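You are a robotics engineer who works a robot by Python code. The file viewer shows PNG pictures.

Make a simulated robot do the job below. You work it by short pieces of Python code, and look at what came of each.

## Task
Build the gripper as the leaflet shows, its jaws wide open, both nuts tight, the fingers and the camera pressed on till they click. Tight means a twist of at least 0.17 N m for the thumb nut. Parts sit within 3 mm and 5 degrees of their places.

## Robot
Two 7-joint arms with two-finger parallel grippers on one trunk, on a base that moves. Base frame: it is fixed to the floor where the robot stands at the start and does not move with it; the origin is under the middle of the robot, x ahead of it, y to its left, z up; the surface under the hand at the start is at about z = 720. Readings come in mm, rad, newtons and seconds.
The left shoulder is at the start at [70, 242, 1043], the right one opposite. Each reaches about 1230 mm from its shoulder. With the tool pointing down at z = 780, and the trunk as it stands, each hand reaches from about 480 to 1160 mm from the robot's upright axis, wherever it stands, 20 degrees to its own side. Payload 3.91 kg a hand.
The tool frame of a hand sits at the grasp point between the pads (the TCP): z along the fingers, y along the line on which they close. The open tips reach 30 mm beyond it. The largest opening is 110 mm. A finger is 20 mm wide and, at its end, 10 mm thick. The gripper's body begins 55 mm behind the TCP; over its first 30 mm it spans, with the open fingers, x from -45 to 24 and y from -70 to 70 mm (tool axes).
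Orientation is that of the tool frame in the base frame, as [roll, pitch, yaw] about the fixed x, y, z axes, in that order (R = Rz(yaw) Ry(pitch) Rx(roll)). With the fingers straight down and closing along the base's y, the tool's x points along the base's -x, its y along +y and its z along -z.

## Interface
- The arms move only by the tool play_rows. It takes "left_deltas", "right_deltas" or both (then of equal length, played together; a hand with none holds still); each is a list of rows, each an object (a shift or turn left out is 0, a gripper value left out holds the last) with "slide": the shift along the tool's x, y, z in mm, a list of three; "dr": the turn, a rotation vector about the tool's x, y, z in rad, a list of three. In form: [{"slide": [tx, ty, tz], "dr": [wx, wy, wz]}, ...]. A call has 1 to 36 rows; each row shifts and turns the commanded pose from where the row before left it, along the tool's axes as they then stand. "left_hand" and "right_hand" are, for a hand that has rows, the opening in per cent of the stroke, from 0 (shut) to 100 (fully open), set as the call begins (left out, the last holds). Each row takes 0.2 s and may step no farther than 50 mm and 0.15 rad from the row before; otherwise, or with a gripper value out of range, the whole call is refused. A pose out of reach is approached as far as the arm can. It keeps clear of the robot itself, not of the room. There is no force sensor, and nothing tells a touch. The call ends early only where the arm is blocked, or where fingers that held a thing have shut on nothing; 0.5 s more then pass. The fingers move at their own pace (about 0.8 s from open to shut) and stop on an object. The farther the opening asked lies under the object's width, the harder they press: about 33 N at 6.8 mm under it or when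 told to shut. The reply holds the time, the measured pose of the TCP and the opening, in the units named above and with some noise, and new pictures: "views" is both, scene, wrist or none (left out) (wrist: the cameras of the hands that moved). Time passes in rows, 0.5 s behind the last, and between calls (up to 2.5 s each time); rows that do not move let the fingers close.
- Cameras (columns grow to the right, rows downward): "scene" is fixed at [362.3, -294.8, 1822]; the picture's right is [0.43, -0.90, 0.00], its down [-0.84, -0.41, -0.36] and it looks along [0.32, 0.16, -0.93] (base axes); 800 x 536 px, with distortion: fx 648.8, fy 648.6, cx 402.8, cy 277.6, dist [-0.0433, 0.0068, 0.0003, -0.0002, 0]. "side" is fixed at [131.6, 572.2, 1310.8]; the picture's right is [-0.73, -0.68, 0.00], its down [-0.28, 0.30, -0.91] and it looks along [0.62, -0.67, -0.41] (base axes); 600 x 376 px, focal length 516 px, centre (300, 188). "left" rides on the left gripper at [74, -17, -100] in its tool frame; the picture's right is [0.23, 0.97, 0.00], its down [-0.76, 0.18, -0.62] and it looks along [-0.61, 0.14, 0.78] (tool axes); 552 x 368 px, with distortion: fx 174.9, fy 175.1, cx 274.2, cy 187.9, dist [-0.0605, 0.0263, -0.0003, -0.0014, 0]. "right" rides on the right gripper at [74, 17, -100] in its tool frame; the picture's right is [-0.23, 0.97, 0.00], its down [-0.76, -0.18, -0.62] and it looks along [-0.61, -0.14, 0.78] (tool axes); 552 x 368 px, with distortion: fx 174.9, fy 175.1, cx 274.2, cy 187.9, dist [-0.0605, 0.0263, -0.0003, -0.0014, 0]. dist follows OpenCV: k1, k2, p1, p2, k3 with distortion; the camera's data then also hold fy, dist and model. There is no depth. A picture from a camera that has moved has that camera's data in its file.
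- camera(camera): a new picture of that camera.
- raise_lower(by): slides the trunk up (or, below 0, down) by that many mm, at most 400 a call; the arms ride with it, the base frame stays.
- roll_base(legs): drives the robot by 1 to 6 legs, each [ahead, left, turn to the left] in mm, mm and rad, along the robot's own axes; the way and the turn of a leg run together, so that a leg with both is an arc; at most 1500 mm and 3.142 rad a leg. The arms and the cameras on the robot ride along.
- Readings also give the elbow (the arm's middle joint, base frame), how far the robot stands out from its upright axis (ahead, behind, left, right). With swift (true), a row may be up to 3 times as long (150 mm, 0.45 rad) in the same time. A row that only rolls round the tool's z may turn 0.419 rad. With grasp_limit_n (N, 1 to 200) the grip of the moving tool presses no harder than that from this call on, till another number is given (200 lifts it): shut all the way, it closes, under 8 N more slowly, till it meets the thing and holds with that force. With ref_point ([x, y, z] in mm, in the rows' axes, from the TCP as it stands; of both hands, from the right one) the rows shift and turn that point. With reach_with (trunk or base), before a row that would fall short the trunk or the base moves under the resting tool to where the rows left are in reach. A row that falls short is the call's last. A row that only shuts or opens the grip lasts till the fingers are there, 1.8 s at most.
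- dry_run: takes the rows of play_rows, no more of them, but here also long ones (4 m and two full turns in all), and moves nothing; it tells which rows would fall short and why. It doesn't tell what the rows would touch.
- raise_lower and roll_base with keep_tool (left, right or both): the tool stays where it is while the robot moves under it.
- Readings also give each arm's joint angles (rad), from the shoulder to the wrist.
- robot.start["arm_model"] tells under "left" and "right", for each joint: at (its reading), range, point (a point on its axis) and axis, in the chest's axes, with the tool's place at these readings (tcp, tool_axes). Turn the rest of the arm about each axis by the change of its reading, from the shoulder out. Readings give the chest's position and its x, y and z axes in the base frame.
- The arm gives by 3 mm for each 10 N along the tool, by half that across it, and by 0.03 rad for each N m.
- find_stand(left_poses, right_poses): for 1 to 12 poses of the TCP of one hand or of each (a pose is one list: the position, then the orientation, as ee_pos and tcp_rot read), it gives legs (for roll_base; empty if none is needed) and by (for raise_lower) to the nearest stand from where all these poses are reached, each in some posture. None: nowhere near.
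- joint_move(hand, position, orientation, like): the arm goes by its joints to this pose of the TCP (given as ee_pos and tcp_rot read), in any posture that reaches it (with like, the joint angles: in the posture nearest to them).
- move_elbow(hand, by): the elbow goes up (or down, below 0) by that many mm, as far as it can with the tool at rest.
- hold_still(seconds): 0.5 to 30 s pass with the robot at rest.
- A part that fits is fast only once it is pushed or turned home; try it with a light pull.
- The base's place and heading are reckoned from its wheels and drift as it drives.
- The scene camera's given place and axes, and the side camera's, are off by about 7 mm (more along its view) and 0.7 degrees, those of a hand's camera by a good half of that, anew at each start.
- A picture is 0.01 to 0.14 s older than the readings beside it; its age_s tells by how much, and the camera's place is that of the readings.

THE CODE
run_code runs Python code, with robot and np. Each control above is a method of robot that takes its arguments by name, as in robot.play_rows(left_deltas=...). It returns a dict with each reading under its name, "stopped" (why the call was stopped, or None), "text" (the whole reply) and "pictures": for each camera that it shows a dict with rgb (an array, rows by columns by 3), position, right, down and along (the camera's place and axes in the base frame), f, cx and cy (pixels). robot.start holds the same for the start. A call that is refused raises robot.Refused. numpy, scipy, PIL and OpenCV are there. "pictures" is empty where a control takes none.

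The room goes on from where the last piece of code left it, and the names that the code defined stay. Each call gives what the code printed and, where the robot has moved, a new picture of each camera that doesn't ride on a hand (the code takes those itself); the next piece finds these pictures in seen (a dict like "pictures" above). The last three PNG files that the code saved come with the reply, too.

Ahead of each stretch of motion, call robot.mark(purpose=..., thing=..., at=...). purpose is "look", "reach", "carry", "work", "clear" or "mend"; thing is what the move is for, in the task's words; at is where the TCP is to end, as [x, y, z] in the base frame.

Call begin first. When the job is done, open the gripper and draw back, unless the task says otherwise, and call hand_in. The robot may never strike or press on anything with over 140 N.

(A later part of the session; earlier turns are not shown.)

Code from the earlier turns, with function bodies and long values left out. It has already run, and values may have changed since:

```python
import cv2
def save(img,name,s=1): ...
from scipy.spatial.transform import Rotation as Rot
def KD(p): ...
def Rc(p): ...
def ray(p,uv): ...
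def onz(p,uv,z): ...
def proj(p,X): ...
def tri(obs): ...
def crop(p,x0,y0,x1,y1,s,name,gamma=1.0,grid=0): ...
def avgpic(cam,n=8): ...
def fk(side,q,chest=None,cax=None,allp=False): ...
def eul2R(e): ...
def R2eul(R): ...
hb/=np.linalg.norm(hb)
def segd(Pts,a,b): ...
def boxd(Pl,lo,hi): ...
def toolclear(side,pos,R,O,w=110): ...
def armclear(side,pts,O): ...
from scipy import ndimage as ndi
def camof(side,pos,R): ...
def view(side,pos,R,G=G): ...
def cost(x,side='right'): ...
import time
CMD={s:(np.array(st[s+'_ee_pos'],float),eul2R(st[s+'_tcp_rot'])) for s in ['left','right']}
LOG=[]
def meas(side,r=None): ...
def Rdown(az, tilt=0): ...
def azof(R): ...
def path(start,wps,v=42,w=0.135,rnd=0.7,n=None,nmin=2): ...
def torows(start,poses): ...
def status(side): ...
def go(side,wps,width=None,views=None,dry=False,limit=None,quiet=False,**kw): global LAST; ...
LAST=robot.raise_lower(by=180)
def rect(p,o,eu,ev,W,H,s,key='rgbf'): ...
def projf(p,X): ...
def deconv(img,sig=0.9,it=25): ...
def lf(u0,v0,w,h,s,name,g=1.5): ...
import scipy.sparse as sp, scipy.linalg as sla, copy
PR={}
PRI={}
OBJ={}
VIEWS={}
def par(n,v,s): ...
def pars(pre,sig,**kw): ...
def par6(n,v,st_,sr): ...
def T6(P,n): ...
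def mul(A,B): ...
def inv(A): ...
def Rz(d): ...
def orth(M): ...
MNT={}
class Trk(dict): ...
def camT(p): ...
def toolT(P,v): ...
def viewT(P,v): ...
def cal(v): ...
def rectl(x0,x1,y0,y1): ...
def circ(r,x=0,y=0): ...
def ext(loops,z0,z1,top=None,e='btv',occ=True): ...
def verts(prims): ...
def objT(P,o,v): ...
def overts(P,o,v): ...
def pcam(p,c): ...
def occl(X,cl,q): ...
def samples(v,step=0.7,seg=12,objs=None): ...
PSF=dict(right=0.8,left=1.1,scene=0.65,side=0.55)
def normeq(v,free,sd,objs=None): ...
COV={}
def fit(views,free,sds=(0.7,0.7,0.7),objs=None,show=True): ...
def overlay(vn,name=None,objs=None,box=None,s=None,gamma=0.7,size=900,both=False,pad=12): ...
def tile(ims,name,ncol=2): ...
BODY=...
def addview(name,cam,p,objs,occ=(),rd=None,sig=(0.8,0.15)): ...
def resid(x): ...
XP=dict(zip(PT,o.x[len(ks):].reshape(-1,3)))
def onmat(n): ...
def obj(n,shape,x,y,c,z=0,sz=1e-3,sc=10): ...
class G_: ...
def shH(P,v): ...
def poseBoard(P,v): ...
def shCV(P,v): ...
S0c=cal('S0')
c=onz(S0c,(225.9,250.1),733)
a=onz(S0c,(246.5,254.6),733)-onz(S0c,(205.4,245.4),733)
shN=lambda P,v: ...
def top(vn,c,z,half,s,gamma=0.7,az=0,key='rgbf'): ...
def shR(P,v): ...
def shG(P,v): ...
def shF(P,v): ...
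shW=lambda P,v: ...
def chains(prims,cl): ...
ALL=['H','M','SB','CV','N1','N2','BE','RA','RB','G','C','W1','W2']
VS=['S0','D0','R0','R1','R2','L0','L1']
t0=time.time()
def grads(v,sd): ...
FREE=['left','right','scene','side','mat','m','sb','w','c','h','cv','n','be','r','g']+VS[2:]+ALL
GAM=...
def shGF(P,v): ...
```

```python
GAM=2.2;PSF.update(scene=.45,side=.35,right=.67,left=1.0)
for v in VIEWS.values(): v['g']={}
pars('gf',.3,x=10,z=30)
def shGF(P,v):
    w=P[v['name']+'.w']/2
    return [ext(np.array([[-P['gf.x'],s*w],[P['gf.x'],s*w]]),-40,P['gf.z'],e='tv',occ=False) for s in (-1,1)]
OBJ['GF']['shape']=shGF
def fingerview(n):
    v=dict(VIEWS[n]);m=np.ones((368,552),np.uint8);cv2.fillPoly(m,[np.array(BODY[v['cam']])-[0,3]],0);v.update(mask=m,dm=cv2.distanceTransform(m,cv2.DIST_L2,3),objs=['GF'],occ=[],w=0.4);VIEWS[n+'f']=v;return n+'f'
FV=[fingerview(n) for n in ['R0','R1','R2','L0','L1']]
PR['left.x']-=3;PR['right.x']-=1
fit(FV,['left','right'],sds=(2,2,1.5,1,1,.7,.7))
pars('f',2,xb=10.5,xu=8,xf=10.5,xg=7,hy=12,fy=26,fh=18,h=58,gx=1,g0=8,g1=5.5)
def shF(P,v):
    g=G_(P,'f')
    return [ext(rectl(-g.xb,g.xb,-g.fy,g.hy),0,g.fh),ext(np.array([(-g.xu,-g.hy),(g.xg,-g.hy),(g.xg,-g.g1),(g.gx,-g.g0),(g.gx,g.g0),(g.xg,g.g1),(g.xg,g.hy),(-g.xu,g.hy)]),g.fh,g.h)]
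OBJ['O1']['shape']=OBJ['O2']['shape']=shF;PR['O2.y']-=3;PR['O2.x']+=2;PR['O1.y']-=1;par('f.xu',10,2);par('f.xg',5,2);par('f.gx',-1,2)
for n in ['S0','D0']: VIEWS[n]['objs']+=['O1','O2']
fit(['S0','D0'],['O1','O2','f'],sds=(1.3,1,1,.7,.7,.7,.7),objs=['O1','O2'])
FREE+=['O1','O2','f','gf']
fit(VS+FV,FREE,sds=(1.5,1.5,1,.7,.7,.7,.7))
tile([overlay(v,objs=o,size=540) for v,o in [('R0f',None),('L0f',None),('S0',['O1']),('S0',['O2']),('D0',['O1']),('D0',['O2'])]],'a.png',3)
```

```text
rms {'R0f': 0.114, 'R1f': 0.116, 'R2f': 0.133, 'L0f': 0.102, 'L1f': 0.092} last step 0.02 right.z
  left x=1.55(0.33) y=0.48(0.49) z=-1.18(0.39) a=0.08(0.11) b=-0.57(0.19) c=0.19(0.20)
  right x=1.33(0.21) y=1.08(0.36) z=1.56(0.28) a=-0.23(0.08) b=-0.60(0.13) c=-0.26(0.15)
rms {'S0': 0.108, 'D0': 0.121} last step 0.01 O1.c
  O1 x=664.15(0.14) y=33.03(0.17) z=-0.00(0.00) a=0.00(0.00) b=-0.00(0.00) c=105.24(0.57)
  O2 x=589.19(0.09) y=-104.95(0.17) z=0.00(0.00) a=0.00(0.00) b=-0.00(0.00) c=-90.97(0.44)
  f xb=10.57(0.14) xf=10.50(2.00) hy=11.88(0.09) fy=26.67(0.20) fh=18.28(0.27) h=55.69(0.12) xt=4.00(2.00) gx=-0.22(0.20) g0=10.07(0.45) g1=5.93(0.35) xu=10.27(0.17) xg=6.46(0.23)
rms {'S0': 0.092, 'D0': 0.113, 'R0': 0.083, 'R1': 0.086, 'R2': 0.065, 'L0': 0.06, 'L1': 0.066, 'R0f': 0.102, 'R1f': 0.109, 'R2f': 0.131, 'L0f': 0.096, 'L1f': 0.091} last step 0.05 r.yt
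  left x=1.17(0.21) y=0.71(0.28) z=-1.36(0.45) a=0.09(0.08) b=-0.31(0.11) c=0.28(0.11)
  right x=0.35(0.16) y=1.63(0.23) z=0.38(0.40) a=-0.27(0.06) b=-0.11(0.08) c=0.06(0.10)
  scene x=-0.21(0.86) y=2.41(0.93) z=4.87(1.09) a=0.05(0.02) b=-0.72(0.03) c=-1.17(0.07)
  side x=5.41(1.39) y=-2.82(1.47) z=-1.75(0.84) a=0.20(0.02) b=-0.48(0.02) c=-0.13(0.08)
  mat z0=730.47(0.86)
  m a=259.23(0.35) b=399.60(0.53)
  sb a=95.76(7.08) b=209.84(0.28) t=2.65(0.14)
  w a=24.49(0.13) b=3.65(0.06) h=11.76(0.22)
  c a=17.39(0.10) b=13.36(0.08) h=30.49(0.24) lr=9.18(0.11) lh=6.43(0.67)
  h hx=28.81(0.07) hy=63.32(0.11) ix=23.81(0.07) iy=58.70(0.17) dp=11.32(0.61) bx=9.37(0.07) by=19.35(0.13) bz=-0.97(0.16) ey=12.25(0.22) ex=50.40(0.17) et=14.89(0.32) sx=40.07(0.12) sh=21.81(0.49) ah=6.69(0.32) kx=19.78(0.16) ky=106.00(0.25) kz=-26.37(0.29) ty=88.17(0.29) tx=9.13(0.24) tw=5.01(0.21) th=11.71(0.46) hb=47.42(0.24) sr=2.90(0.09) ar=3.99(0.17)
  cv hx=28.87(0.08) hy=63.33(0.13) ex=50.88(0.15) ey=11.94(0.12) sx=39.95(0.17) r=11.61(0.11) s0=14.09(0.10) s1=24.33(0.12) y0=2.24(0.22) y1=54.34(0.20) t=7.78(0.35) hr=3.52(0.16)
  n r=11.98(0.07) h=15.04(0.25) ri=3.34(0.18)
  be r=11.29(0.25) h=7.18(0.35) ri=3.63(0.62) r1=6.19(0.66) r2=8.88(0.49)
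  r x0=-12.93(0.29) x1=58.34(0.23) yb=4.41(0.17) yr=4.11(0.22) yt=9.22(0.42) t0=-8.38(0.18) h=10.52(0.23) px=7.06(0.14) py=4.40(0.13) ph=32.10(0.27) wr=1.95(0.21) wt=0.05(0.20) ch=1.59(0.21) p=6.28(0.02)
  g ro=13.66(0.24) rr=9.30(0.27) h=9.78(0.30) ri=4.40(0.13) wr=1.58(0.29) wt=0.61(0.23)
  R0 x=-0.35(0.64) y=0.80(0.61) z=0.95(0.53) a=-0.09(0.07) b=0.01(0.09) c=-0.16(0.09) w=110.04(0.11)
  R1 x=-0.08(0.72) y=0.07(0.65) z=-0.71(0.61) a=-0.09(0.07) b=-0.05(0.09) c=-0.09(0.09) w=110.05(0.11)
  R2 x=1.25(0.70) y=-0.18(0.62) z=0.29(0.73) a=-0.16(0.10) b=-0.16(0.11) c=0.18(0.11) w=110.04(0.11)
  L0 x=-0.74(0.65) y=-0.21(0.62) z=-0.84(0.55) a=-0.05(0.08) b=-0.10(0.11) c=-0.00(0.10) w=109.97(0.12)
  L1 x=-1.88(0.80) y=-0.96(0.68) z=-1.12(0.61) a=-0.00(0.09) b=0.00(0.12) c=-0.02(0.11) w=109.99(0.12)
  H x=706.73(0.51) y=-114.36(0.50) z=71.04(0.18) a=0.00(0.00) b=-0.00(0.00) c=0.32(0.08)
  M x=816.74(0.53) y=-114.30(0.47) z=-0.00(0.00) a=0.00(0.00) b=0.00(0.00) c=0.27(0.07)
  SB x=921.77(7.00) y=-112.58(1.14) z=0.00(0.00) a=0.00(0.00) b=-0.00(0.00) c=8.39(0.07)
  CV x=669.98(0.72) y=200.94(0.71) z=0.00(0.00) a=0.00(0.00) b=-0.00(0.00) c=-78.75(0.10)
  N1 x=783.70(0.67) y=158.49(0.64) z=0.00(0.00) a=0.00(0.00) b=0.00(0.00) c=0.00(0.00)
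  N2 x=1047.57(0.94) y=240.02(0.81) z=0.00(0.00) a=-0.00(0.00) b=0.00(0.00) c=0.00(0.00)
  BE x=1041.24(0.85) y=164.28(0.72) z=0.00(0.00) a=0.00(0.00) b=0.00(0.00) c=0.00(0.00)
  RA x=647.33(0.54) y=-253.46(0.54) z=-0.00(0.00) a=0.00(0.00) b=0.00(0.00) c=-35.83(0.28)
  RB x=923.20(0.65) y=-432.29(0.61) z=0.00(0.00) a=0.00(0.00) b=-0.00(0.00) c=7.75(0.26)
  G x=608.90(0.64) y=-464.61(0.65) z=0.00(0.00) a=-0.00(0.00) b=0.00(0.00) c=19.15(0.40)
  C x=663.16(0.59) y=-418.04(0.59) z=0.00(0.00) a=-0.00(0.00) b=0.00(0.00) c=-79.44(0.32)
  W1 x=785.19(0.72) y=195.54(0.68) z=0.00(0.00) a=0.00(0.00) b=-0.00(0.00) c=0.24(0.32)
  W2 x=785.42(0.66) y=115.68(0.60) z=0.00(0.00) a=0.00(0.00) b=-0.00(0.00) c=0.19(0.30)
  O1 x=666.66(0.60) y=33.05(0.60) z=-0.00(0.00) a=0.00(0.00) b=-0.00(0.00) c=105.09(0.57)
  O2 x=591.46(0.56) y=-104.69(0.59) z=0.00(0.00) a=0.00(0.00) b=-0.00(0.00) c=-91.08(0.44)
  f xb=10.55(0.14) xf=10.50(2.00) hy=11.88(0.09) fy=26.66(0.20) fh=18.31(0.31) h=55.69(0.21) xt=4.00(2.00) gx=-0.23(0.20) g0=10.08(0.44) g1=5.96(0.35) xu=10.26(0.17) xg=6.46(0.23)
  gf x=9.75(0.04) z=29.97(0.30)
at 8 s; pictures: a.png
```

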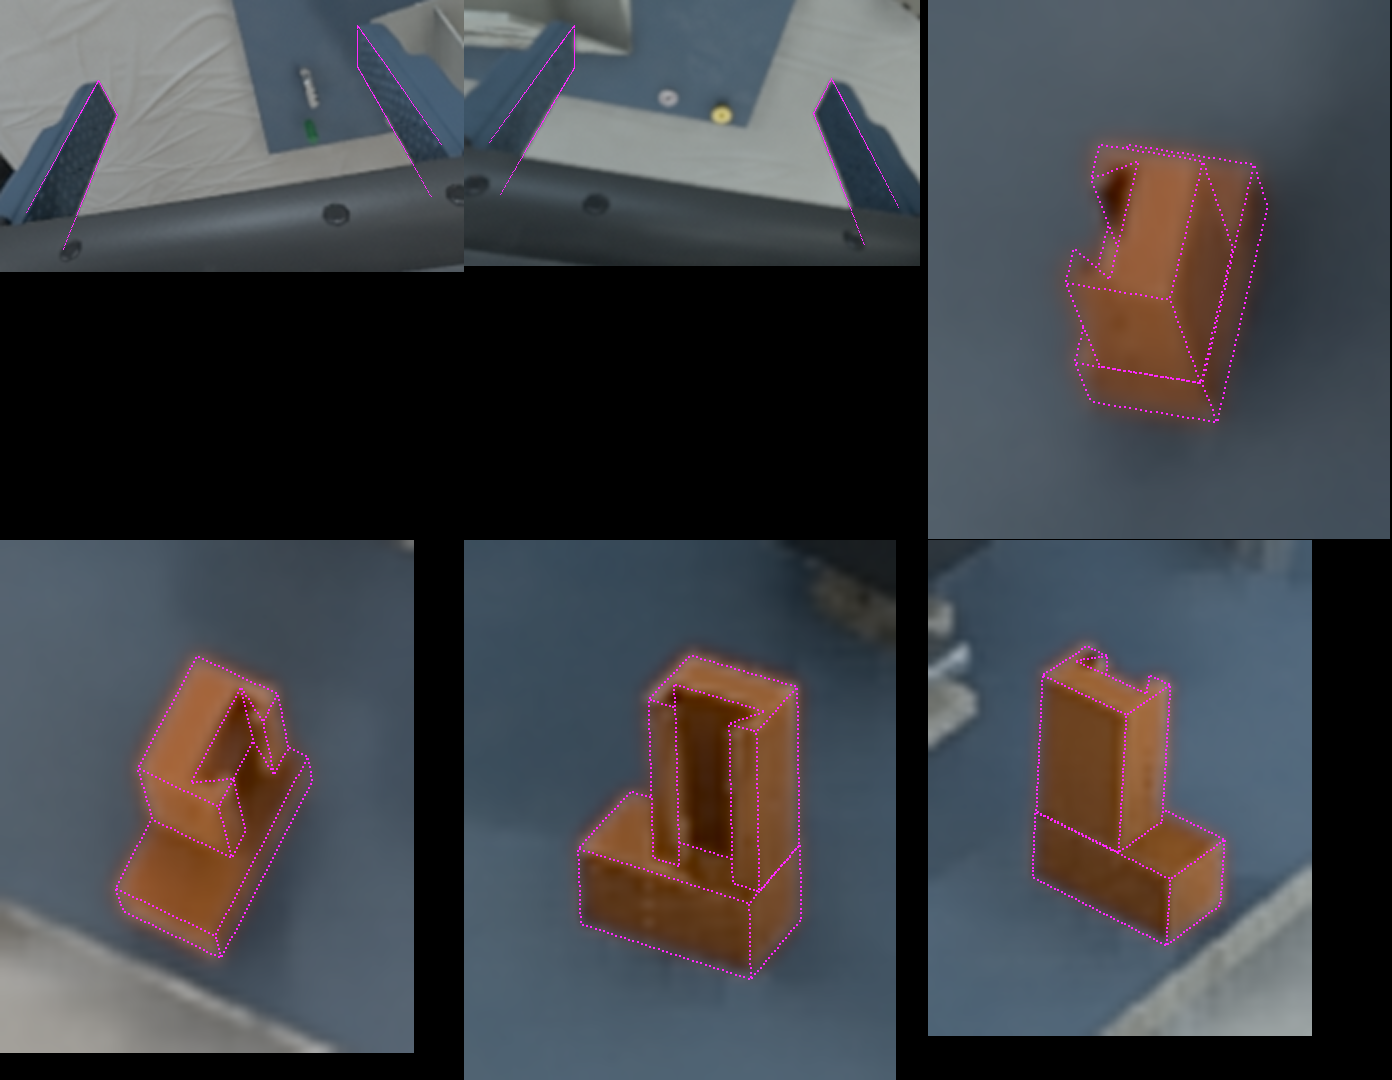

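```python
TL,TR=XP['TL']+[3,0,0],XP['TR']+[3,0,0];BL=XP['stBL']+[3,0,0]
eu=(TL-TR);W=np.linalg.norm(eu);eu/=W; ev=BL-TL;ev-=eu*(ev@eu);H=np.linalg.norm(ev);ev/=H
obs=[TR+eu*u+ev*v for u in np.linspace(0,W,29) for v in np.linspace(0,H,21)]
for u in [0.19*W,0.81*W]:
    a=TR+eu*u+ev*50;b=TR+eu*u+ev*H+hb*190;obs+=[a+(b-a)*t for t in np.linspace(0,1,15)]
STAND=np.array(obs)
print('box top',tri([(cal('D0'),(48,308)),(cal('S0'),(84,32))]),[proj(cal('D0'),[745,385,z]) for z in (1000,1020,1040,1060)])
OFF={s:(np.zeros(3),np.eye(3)) for s in CMD}
def setoff(vn):
    v=VIEWS[vn];T=toolT(PR,v);OFF[v['cam']]=(T[0]-v['cmd'][0],T[1]@v['cmd'][1].T)
    print('tool',T[0],'az %.2f'%azof(T[1]),'z',T[1][:,2].round(4),'OFF',OFF[v['cam']][0].round(2),np.degrees(Rot.from_matrix(OFF[v['cam']][1]).as_rotvec()).round(2))
def mv(side,wps,**kw):
    return go(side,[(np.array(a[0],float)-OFF[side][0],OFF[side][1].T@a[1])+tuple(a[2:]) for a in wps],**kw)
def W_(o,v={}): return objT(PR,o,v)
def mark(p,t,at): robot.mark(purpose=p,thing=t,at=[round(float(a),1) for a in at])
def snap(name,side,objs,n=6,occ=('BD',),**kw):
    v=addview(name,side,avgpic(side,n),objs,occ);v.update(copy.deepcopy(kw));return v
setoff('R2')
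t=W_('RB')[0]+[0,0,76];Rg=Rdown(PR['RB.c'])
wp=[([975,-435,1000],Rdown(14,8)),([930,-437,900],Rg),(t,Rg)]
print(Rdown(14,8)[:,2])
wp[0]=([975,-435,1000],Rdown(14,-8))
mv('right',wp,dry=True)
mark('reach','rack',t-[0,0,32]);mv('right',wp,width=40)
snap('R3','right',['RB','M','SB'])
fit(['R3'],['R3'],sds=(2,1.5,1,.7,.7));setoff('R3')
overlay('R3','a.png',box=(0,0,552,240),s=3)
```

```text
box top (array([769.031, 432.205, 974.397]), [array([-54.7, -44.5]), array([14.5, 53.7])]) [array([ 37.031, 236.953]), array([ 33.4 , 222.39]), array([ 29.672, 207.436]), array([ 25.842, 192.074])]
tool [ 988.566 -223.976 1011.725] az 20.69 z [-0.326 -0.102 -0.94 ] OFF [-1.43 -0.98 -0.27] [-0.16 -0.02  0.16]
[ 0.135  0.034 -0.99 ]
12 rows; clear 30.890623492612523
every row is in reach
right t 11.7 pos [ 922.8 -431.4  807.9] err [-1.8 -0.1  1.2] roterr deg [-0.   -0.11  0.14] az 7.7 w 39.5 q [1.44, 0.824, -1.698, 1.278, -1.597, 1.321, 0.33] elb [459.2, -614.9, 1128.5] chest [11.5, -2.3, 1183.9] stop None
rms {'R3': 0.102} last step 0.08 R3.z
  R3 x=2.44(0.07) y=-1.90(0.06) z=0.13(0.07) a=-0.01(0.03) b=0.24(0.04) c=-0.01(0.02) w=39.50(1.00)
tool [ 923.469 -433.906  808.154] az 7.60 z [-0.003  0.002 -1.   ] OFF [-1.17 -2.6   1.41] [-0.03  0.15  0.01]
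at 12 s; pictures: scene, side, a.png
```

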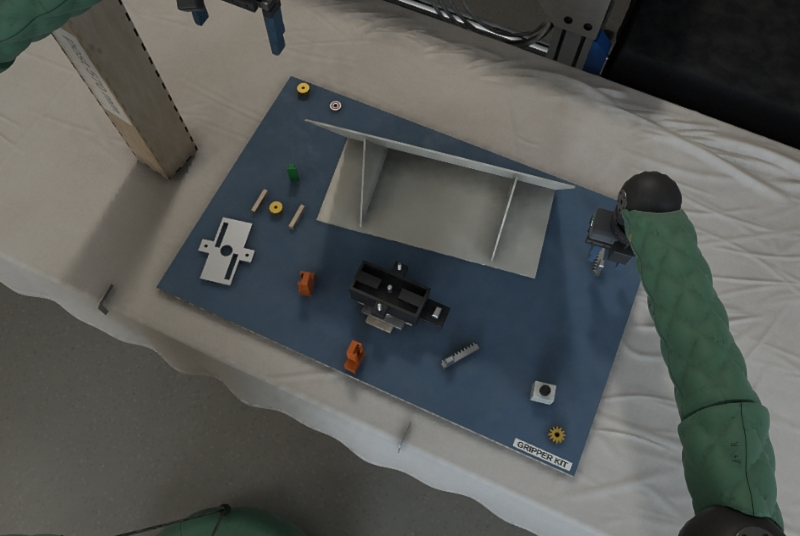

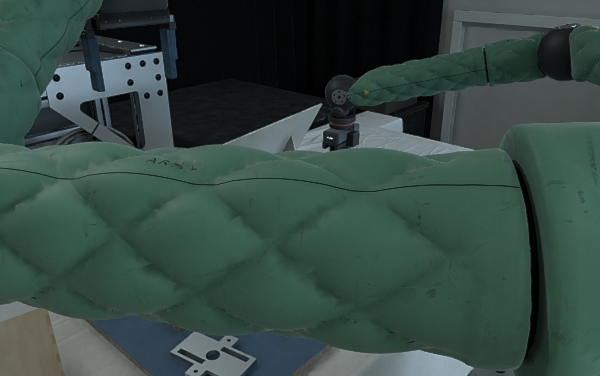

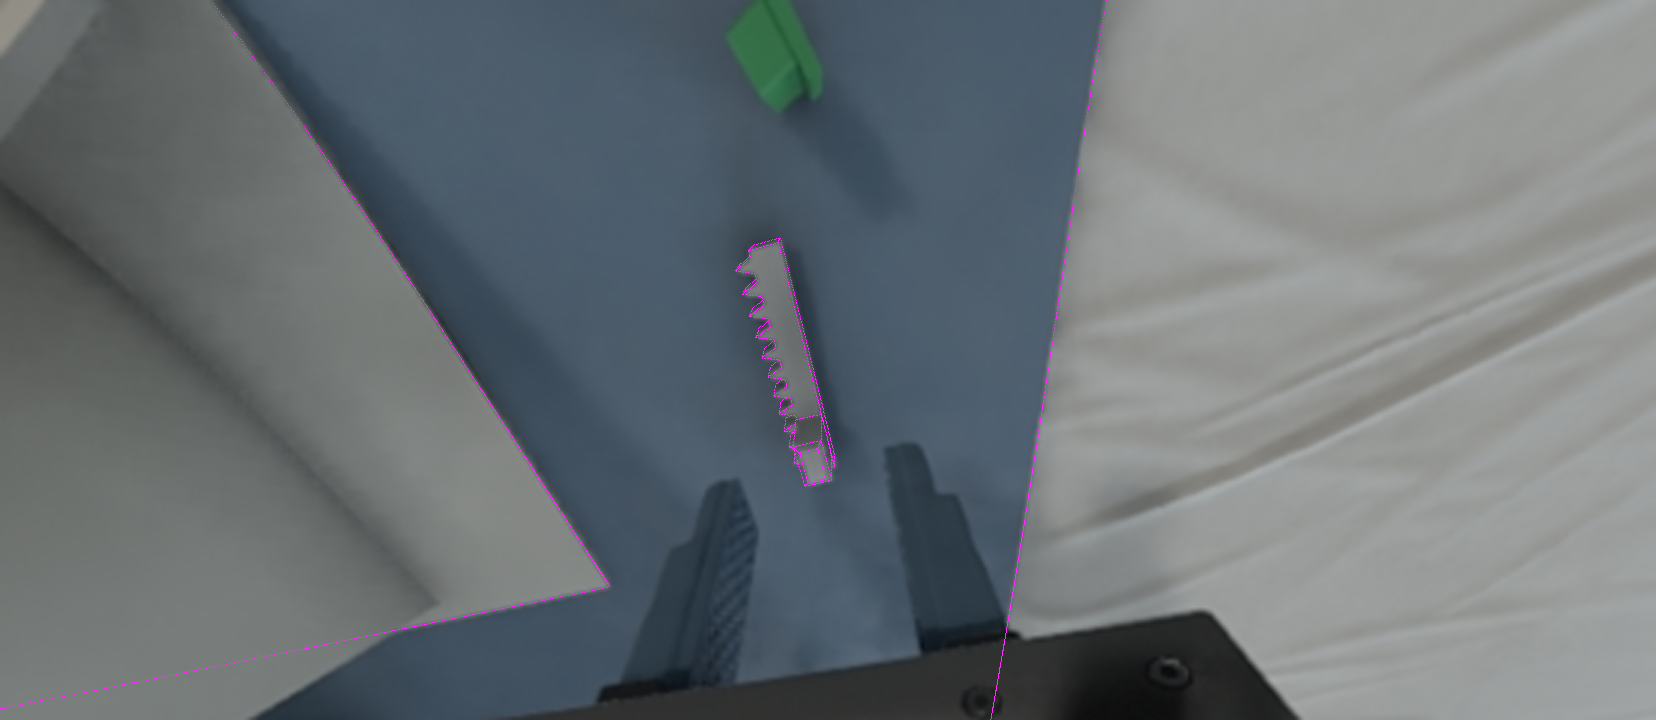

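```python
def recentre(v):
    p,R=meas(v['cam'],v['rd']);d=(p-v['T'][0])/2;e=np.degrees(Rot.from_matrix(R@v['T'][1].T).as_rotvec())/2
    for k,a,s in zip('xyzabc',np.r_[d,e],[.9]*3+[.15]*3): PRI[v['name']+'.'+k]=(a,s)
for n in ['R0','R1','R2','R3','L0','L1']: recentre(VIEWS[n])
def snap(name,side,objs,n=6,occ=('BD',),**kw):
    v=addview(name,side,avgpic(side,n),objs,occ);v.update(copy.deepcopy(kw))
    if side in MNT:
        recentre(v)
        for k in 'xyzabc': PR[name+'.'+k]=PRI[name+'.'+k][0]
        d=CMD[side][0]+OFF[side][0]-v['T'][0]
        for k,a in zip('xyz',d): PR[name+'.'+k]=(PR[name+'.'+k]+a)/2
    return v
VS.append('R3');FREE.append('R3');FV.append(fingerview('R3'))
def showp(*fs):
    for f in fs: print(' ',f,' '.join('%s=%.2f(%.2f)'%(k.split('.')[-1],PR[k],COV.get(k,0)) for k in PR if k.startswith(f+'.') and PRI[k][1]>.002))
print(fit(VS+FV,FREE,sds=(1,.7,.7,.7,.7),show=False));showp('right','mat','r','RB','R3','H');setoff('R3')
overlay('R3','a.png',objs=['RB'],both=True)
t=W_('RB')[0]+[0,0,44.5];Rg=Rdown(PR['RB.c'])
mark('reach','rack',t);mv('right',[(t,Rg)],v=20,width=24)
def grip(side,w,limit=None,n=1):
    global LAST
    a={side+'_deltas':[{}]*n,side+'_hand':w/1.1}
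    if limit: a['grasp_limit_n']=limit
    LAST=robot.play_rows(**a);LOG.append(LAST);status(side)
snap('R4','right',['RB','M','SB']);fit(['R4'],['R4'],sds=(1.5,1,.7,.7));setoff('R4');print('target',t)
```

```text
{'S0': np.float64(0.092), 'D0': np.float64(0.114), 'R0': np.float64(0.083), 'R1': np.float64(0.086), 'R2': np.float64(0.064), 'L0': np.float64(0.06), 'L1': np.float64(0.066), 'R3': np.float64(0.096), 'R0f': np.float64(0.103), 'R1f': np.float64(0.109), 'R2f': np.float64(0.131), 'L0f': np.float64(0.096), 'L1f': np.float64(0.09), 'R3f': np.float64(0.123)}
  right x=0.34(0.14) y=1.85(0.19) z=0.41(0.39) a=-0.25(0.06) b=-0.14(0.07) c=0.15(0.08)
  mat z0=730.47(0.71)
  r x0=-13.04(0.27) x1=58.25(0.16) yb=4.28(0.14) yr=4.29(0.16) yt=8.55(0.20) t0=-8.49(0.13) h=10.40(0.19) px=7.04(0.11) py=4.41(0.10) ph=32.01(0.22) wr=1.88(0.11) wt=0.63(0.14) ch=1.60(0.12) p=6.27(0.01)
  RB x=922.80(0.50) y=-431.51(0.47) c=7.60(0.17)
  R3 x=1.91(0.52) y=-0.91(0.46) z=0.14(0.51) a=0.02(0.06) b=0.13(0.08) c=0.06(0.07) w=40.27(0.17)
  H x=706.40(0.45) y=-113.43(0.44) z=71.05(0.17) c=0.31(0.08)
tool [ 922.936 -432.911  808.162] az 7.67 z [-0.001  0.003 -1.   ] OFF [-1.7  -1.6   1.42] [0.   0.04 0.08]
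right t 12.8 pos [ 923.5 -430.4  774.3] err [-1.  -0.5  0.7] roterr deg [ 0.28 -0.04  0.22] az 7.7 w 23.5 q [1.403, 0.806, -1.7, 1.25, -1.606, 1.286, 0.321] elb [464.2, -607.0, 1111.4] chest [11.5, -2.3, 1183.9] stop None
rms {'R4': 0.077} last step 0.01 R4.y
  R4 x=1.46(0.04) y=-1.46(0.04) z=0.57(0.04) a=-0.14(0.03) b=0.06(0.03) c=0.09(0.02) w=23.50(1.00)
tool [ 923.017 -431.229  775.752] az 7.68 z [-0.002  0.003 -1.   ] OFF [-1.48 -1.32  2.19] [0.17 0.13 0.16]
target [ 922.797 -431.508  774.973]
at 13 s; pictures: scene, side, a.png
```

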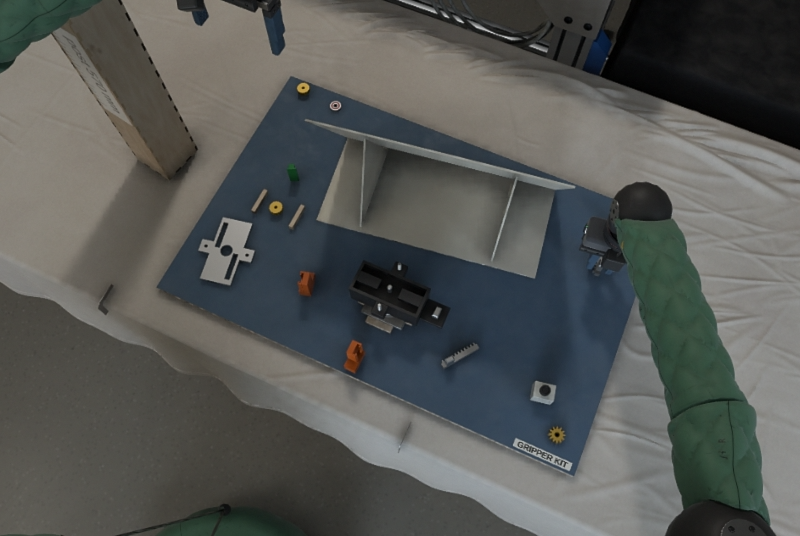

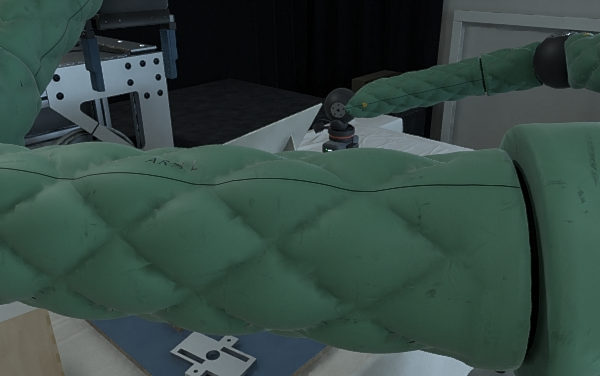

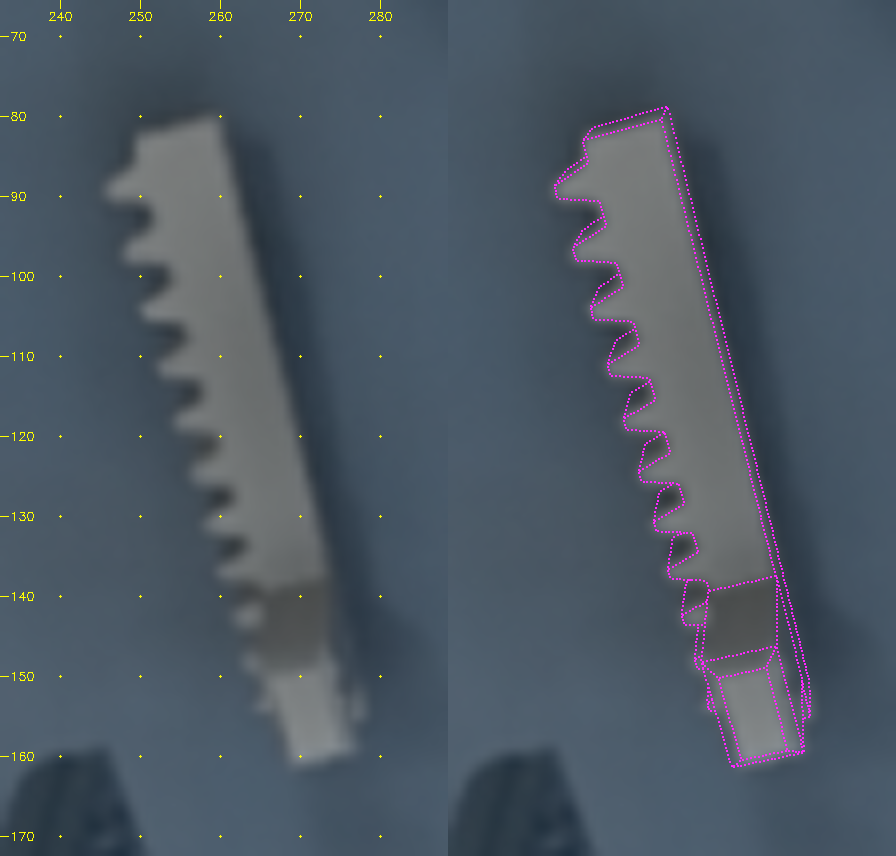

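```python
FL=(np.zeros(3),np.diag([1.,-1,-1]))
def to6(T):
    R=T[1];z=R[:,2];ax=np.cross([0,0,1],z);rv=ax/max(np.linalg.norm(ax),1e-12)*np.arccos(np.clip(z[2],-1,1));Rr=Rot.from_rotvec(rv).as_matrix().T@R
    return np.r_[T[0],np.degrees(rv[:2]),azof(Rr)]
def hold(name,o,T,st_=(.7,.4,.4),sr=(.7,.7,1)):
    x=to6(mul(inv(mul(T,FL)),W_(o)));par6(name,x,st_,sr);print(name,x)
def toolfor(hname,Tobj): return mul(Tobj,inv(mul(FL,T6(PR,hname))))
def inH(x,y,z,c,v={}): return mul(W_('H',v),(np.array([x,y,z],float),Rz(c)))
def relH(o,vn):
    v=VIEWS[vn];return to6(mul(inv(W_('H',v)),W_(o,v)))
mark('reach','rack',t);grip('right',0)
hold('hRB','RB',toolT(PR,VIEWS['R4']));PR['hRB.y']=0;PRI['hRB.y']=(0,.4)
Th=toolfor('hRB',inH(19.2,-44.9,7,90))
wp=[(t+[0,0,60],Rg,30),([800,-400,885],Rdown(30)),([730,-250,885],Th[1]),(Th[0]+[0,-3,22],Th[1],35),(Th[0],Th[1],20)]
mv('right',wp,dry=True)
snap('R5','right',['RB','M','SB'],held={'RB':'hRB'});fit(['R5'],['R5','hRB'],sds=(1.5,1,.7,.7));overlay('R5','a.png',objs=['RB'],both=True)
```

```text
right t 13.6 pos [ 923.1 -430.6  774.2] err [-1.4 -0.7  0.6] roterr deg [-0.06 -0.2   0.27] az 7.8 w 7.5 q [1.405, 0.808, -1.703, 1.255, -1.613, 1.285, 0.328] elb [462.1, -605.6, 1113.5] chest [11.5, -2.2, 1183.9] stop None
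hRB [ -0.208  -0.39  -45.278  -0.18   -0.06   -0.077]
19 rows; clear 10.545909474227422
every row is in reach
rms {'R5': 0.076} last step 0.03 hRB.a
  R5 x=1.72(0.15) y=-0.51(0.07) z=0.18(0.06) a=0.03(0.04) b=-0.06(0.03) c=0.02(0.03) w=7.50(1.00)
  hRB x=0.06(0.19) y=0.16(0.19) z=-44.93(0.26) a=0.40(0.60) b=-0.12(0.56) c=-0.39(0.22)
at 14 s; pictures: scene, side, a.png
```

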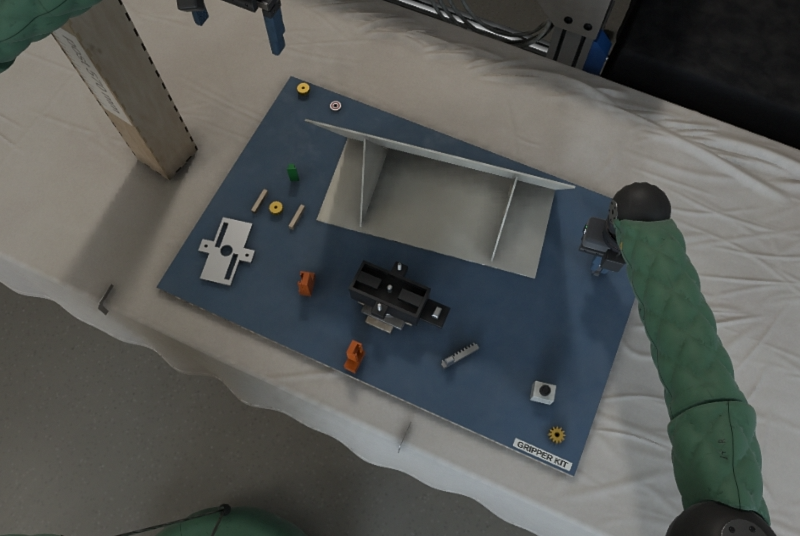

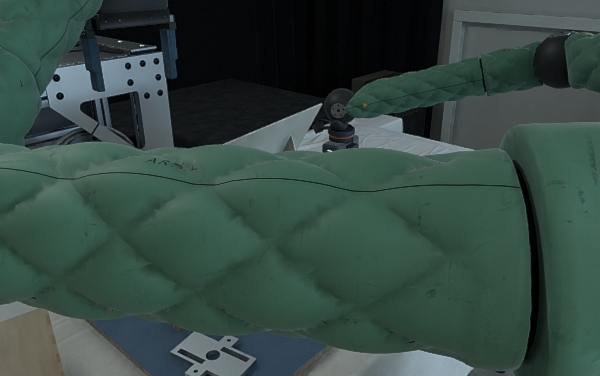

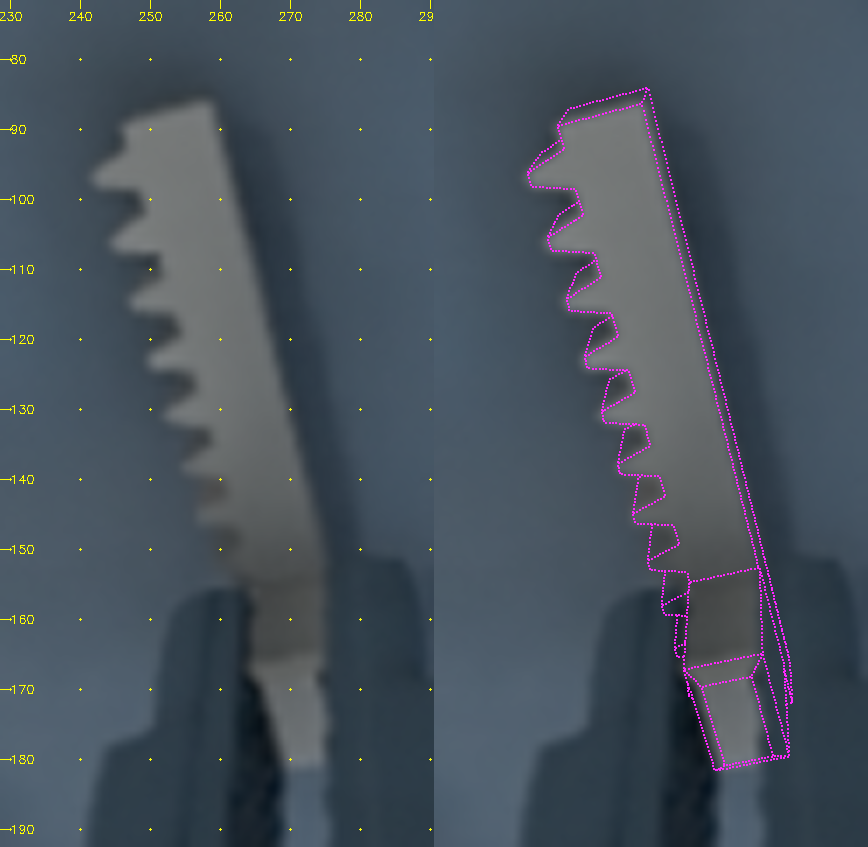

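```python
Th=toolfor('hRB',inH(19.2,-44.9,7,90));Th=(Th[0],Rdown(azof(Th[1])))
wp=[(t+[-3,-3,50],Rg,28),([800,-440,865],Rdown(14)),([722,-335,882],Rdown(55)),([724,-230,882],Th[1]),(Th[0]+[0,-3,20],Th[1],35),(Th[0],Th[1],20)]
ps=mv('right',wp,dry=True)
assert min(toolclear('right',p,R,STAND,10) for p,R in ps)>25
mark('carry','rack',Th[0]-[0,0,18]);mv('right',wp)
snap('R6','right',['RB','H','M','SB','O2'],held={'RB':'hRB'})
fit(['R6'],['R6'],sds=(2,1.5,1,.7),objs=['H','M','SB','O2']);fit(['R6'],['R6','hRB'],sds=(1,.7,.7));setoff('R6');print(relH('RB','R6'))
overlay('R6','a.png',objs=['RB','H'],both=True,size=1000)
```

```text
20 rows; clear 34.57410544849088
every row is in reach
right t 18.6 pos [ 725.8 -157.3  852. ] err [-1.4 -0.4  0.7] roterr deg [ 0.   -0.14  0.1 ] az 90.6 w 7.5 q [1.51, 0.764, -1.745, 1.908, -1.702, 1.379, -0.421] elb [485.2, -592.9, 1147.7] chest [11.6, -0.8, 1179.9] stop None
rms {'R6': 0.111} last step 0.13 R6.y
  R6 x=1.69(0.03) y=1.95(0.05) z=-0.27(0.05) a=-0.03(0.03) b=0.09(0.01) c=0.20(0.02) w=7.50(1.00)
rms {'R6': 0.105} last step 0.08 hRB.a
  R6 x=1.70(0.03) y=2.07(0.04) z=-0.30(0.05) a=-0.05(0.03) b=0.09(0.01) c=0.22(0.02) w=7.50(1.00)
  hRB x=0.09(0.18) y=0.11(0.17) z=-44.85(0.25) a=0.19(0.61) b=-0.17(0.53) c=-0.33(0.19)
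tool [ 727.124 -155.992  852.205] az 90.87 z [ 0.003 -0.005 -1.   ] OFF [-0.04  0.89  0.94] [-0.09 -0.06  0.32]
[ 20.53  -42.789   5.829  -0.095   0.002  90.225]
at 19 s; pictures: scene, side, a.png
```

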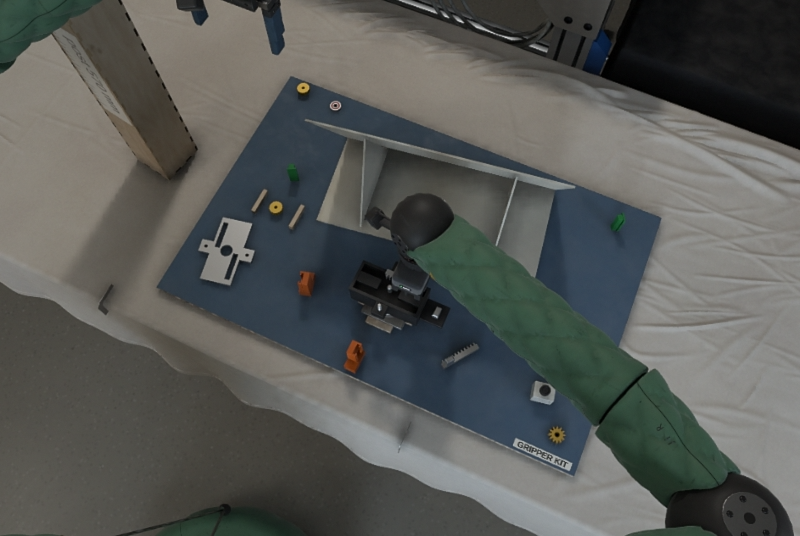

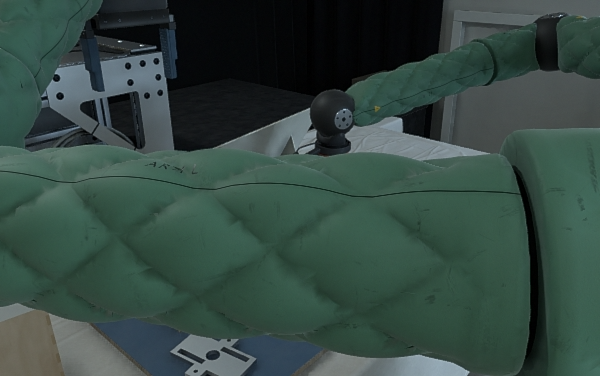

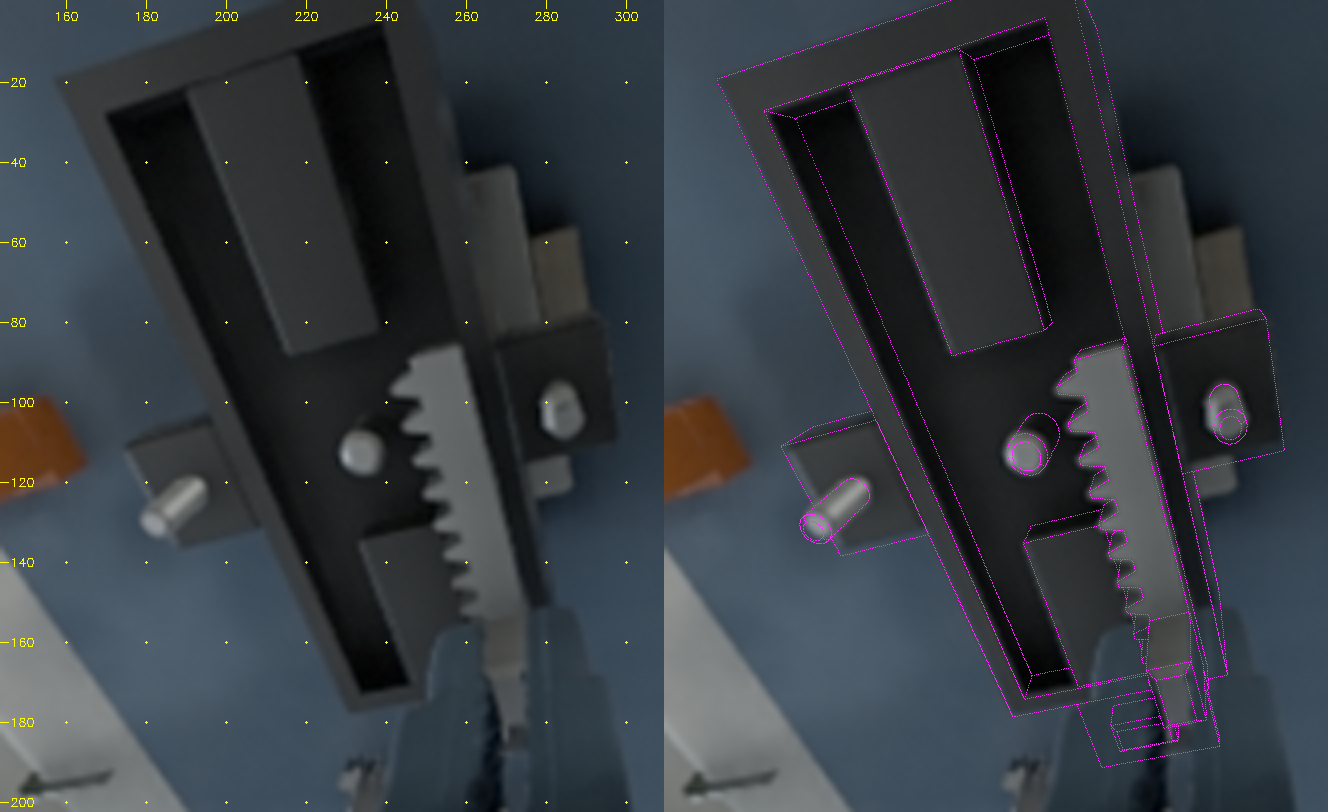

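```python
par('h.ez',-1,1.5);pars('h',.7,ac=1.2,sc=1,tc=1.5)
def shH(P,v):
    g=G_(P,'h');o=[ext([rectl(-g.hx,g.hx,-g.hy,g.hy),rectl(-g.ix,g.ix,-g.iy,g.iy)],-g.dp,0,e='tv'),ext(rectl(-g.hx,g.hx,-g.hy,g.hy),-g.hb,-g.dp,e='bv'),
      ext(rectl(-g.ix,g.ix,-g.iy,g.iy),-g.dp,-g.dp+.01,e='t',occ=False),
      ext(circ(g.ar),-g.dp,g.ah-g.ac),ext(circ(g.ar),g.ah-g.ac,g.ah,circ(g.ar-g.ac),e='tv'),ext(rectl(-g.kx,g.kx,-g.ky,-g.hy),g.kz-5,g.kz),
      ext(rectl(-g.tx,g.tx,-g.ty-g.tw,-g.ty+g.tw),g.kz,g.kz+g.th-g.tc),ext(rectl(-g.tx,g.tx,-g.ty-g.tw,-g.ty+g.tw),g.kz+g.th-g.tc,g.kz+g.th,rectl(-g.tx+g.tc,g.tx-g.tc,-g.ty-g.tw+g.tc,-g.ty+g.tw-g.tc),e='tv')]
    for s in (-1,1): o+=[ext(rectl(-g.bx,g.bx,s*g.by,s*g.iy),-g.dp,g.bz),ext(rectl(s*g.hx,s*g.ex,-g.ey,g.ey),-g.et,g.ez),ext(circ(g.sr,s*g.sx),g.ez,g.sh-g.sc),ext(circ(g.sr,s*g.sx),g.sh-g.sc,g.sh,circ(g.sr-g.sc,s*g.sx),e='tv')]
    return o
OBJ['H']['shape']=shH
VS+=['R4','R6'];FREE+=['R4','R6','hRB'];VIEWS['R6']['objs']+=['RA','C','G']
print(fit(VS+FV,FREE,sds=(1.2,1,.7,.7,.7,.7),show=False));showp('right','mat','r','h','hRB','H','R6','R4','R3');setoff('R6');print(relH('RB','R6'))
overlay('R6','a.png',objs=['RB','H'],both=True,size=1100,gamma=.5)
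```

```text
{'S0': np.float64(0.093), 'D0': np.float64(0.114), 'R0': np.float64(0.084), 'R1': np.float64(0.086), 'R2': np.float64(0.064), 'L0': np.float64(0.06), 'L1': np.float64(0.067), 'R3': np.float64(0.096), 'R4': np.float64(0.074), 'R6': np.float64(0.098), 'R0f': np.float64(0.103), 'R1f': np.float64(0.109), 'R2f': np.float64(0.131), 'L0f': np.float64(0.096), 'L1f': np.float64(0.091), 'R3f': np.float64(0.125)}
  right x=0.41(0.12) y=1.77(0.17) z=0.72(0.32) a=-0.22(0.05) b=-0.17(0.06) c=0.09(0.07)
  mat z0=730.16(0.53)
  r x0=-13.13(0.25) x1=58.21(0.12) yb=4.30(0.10) yr=4.41(0.11) yt=8.70(0.12) t0=-8.57(0.11) h=10.36(0.16) px=7.01(0.10) py=4.44(0.08) ph=31.94(0.19) wr=1.87(0.06) wt=0.62(0.07) ch=1.60(0.09) p=6.27(0.01)
  h hx=28.79(0.04) hy=63.31(0.07) ix=23.81(0.04) iy=58.39(0.07) dp=11.33(0.53) bx=9.38(0.03) by=19.26(0.07) bz=-0.34(0.11) ey=11.47(0.06) ex=50.52(0.11) et=15.53(0.24) sx=40.04(0.08) sh=21.78(0.39) ah=7.04(0.29) kx=19.77(0.15) ky=105.92(0.23) kz=-26.21(0.28) ty=87.98(0.27) tx=9.23(0.24) tw=5.14(0.23) th=11.87(0.45) hb=47.22(0.23) sr=2.78(0.06) ar=3.99(0.11) ez=-0.72(0.18) ac=1.24(0.16) sc=1.27(0.29) tc=1.83(0.32)
  hRB x=0.08(0.23) y=0.04(0.19) z=-45.09(0.32) a=-0.12(0.63) b=0.10(0.54) c=-0.23(0.20)
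  H x=706.07(0.39) y=-113.50(0.38) z=70.81(0.13) c=0.34(0.07)
  R6 x=1.47(0.37) y=1.85(0.39) z=-0.44(0.38) a=-0.02(0.06) b=0.10(0.06) c=0.18(0.06) w=7.50(1.00)
  R4 x=1.14(0.42) y=-1.50(0.39) z=0.47(0.41) a=-0.11(0.06) b=0.02(0.06) c=0.05(0.06) w=23.50(1.00)
  R3 x=1.58(0.43) y=-0.91(0.40) z=0.06(0.40) a=0.02(0.06) b=0.09(0.07) c=0.02(0.06) w=40.27(0.17)
tool [ 726.892 -156.212  852.062] az 90.83 z [ 0.003 -0.004 -1.   ] OFF [-0.27  0.67  0.8 ] [-0.06 -0.05  0.29]
[ 20.666 -42.94    6.     -0.331  -0.302  90.262]
at 19 s; pictures: a.png
```

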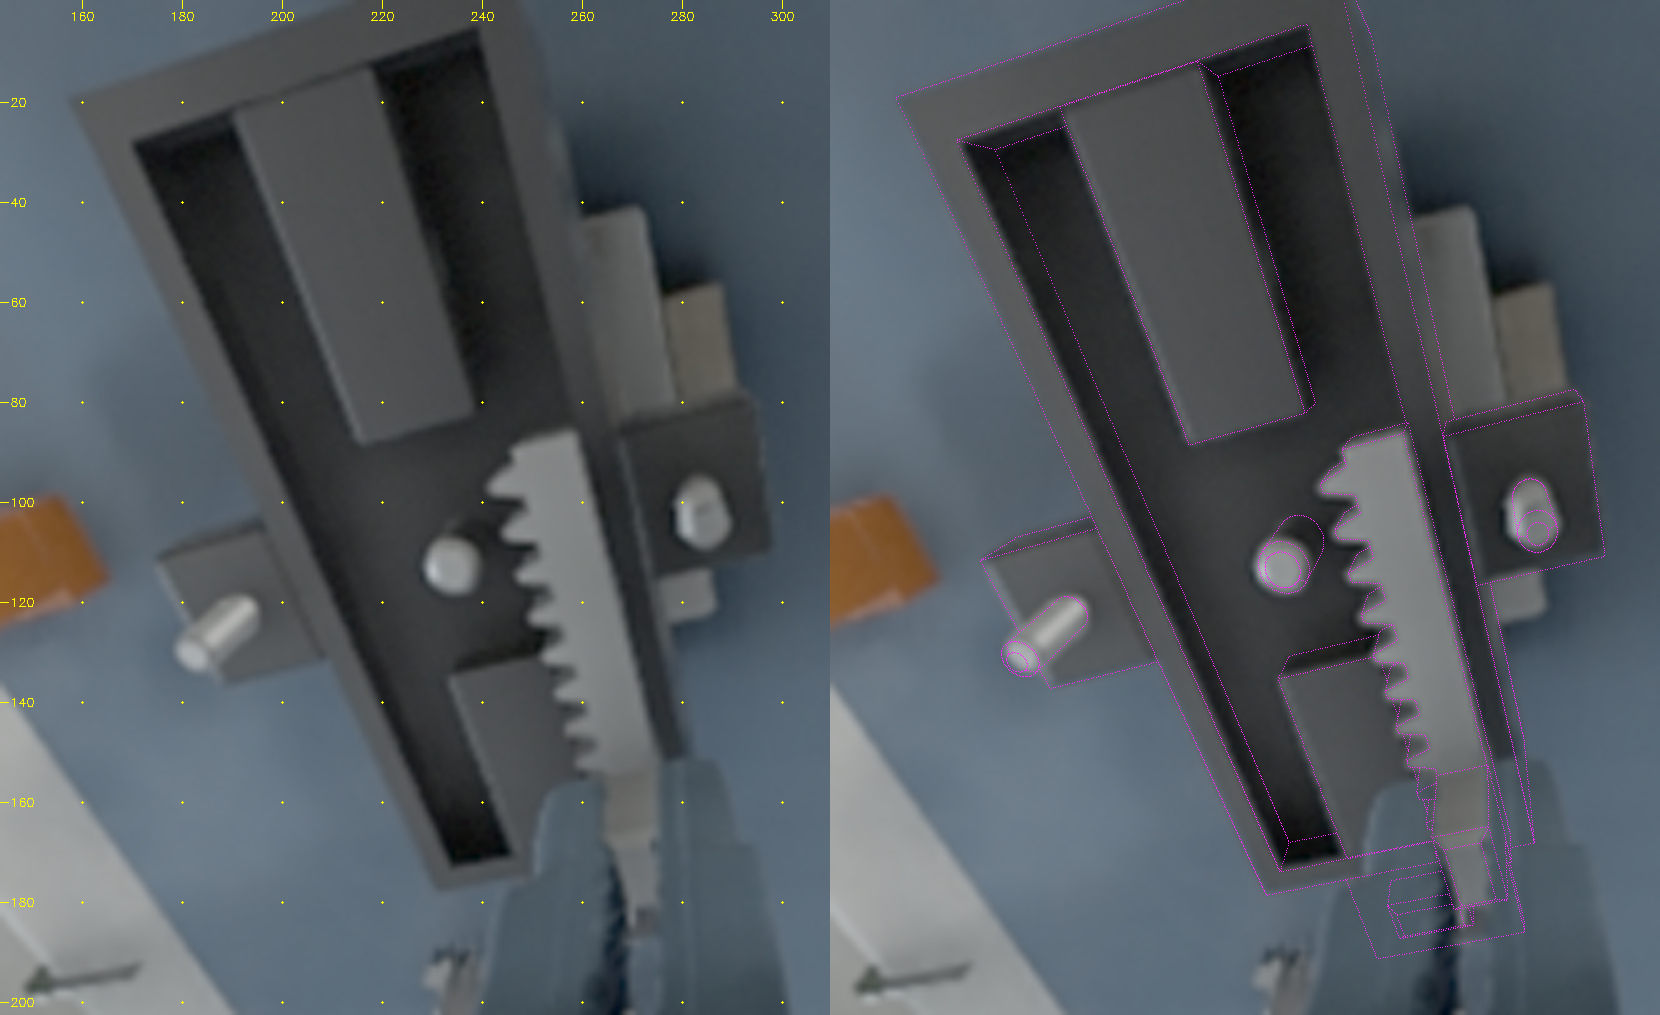

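```python
def aim(vn,o,x,y,z,c=None):
    # commanded pose that brings held object o to (x,y,z,c) in the housing frame, from view vn
    v=VIEWS[vn];T=W_(o,v);Tt=toolT(PR,v);cur=relH(o,vn);dc=0 if c is None else (c-cur[5]+180)%360-180
    p=inH(x,y,z,0,v)[0]+Rz(dc)@(Tt[0]-T[0])
    return v['cmd'][0]+p-Tt[0],Rz(dc)@v['cmd'][1]
NV=[10]
def look(side,objs,free=(),n=6,sds=(1.5,1,.7,.7),**kw):
    NV[0]+=1;name=side[0].upper()+str(NV[0]);snap(name,side,objs,n=n,**kw)
    fixed=[o for o in objs if o not in kw.get('held',{})]
    fit([name],[name],sds=sds[:-1],objs=fixed,show=False);rm=fit([name],[name]+list(free),sds=(1,.7,.7) if free else (.7,),show=False)
    print(name,'rms',rm[name],end=' ');setoff(name);showp(*free)
    for o in kw.get('held',{}):
        if 'H' in objs: print('  ',o,'in housing frame',relH(o,name).round(2))
    return name
for k in 'ab': PRI['hRB.'+k]=(PRI['hRB.'+k][0],.3)
go('right',[aim('R6','RB',18.85,-44.5,1.5,90)],v=8)
vn=look('right',['RB','H','M','SB','O2'],['hRB'],held={'RB':'hRB'})
```

```text
right t 19.4 pos [ 723.2 -160.3  846.7] err [-2.2 -1.9 -0.1] roterr deg [-0.06 -0.02 -0.1 ] az 90.2 w 7.5 q [1.503, 0.768, -1.747, 1.909, -1.707, 1.374, -0.414] elb [479.8, -593.2, 1143.3] chest [11.6, -0.8, 1179.9] stop None
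R11 rms 0.098 tool [ 725.501 -158.331  846.912] az 90.31 z [ 0.002 -0.003 -1.   ] OFF [0.14 0.12 0.15] [-0.02  0.03  0.03]
  hRB x=0.10(0.12) y=0.08(0.14) z=-45.07(0.25) a=-0.17(0.29) b=0.00(0.28) c=-0.26(0.18)
   RB in housing frame [ 19.17 -44.99   0.86  -0.19  -0.26  89.7 ]
at 19 s; pictures: scene, side
```

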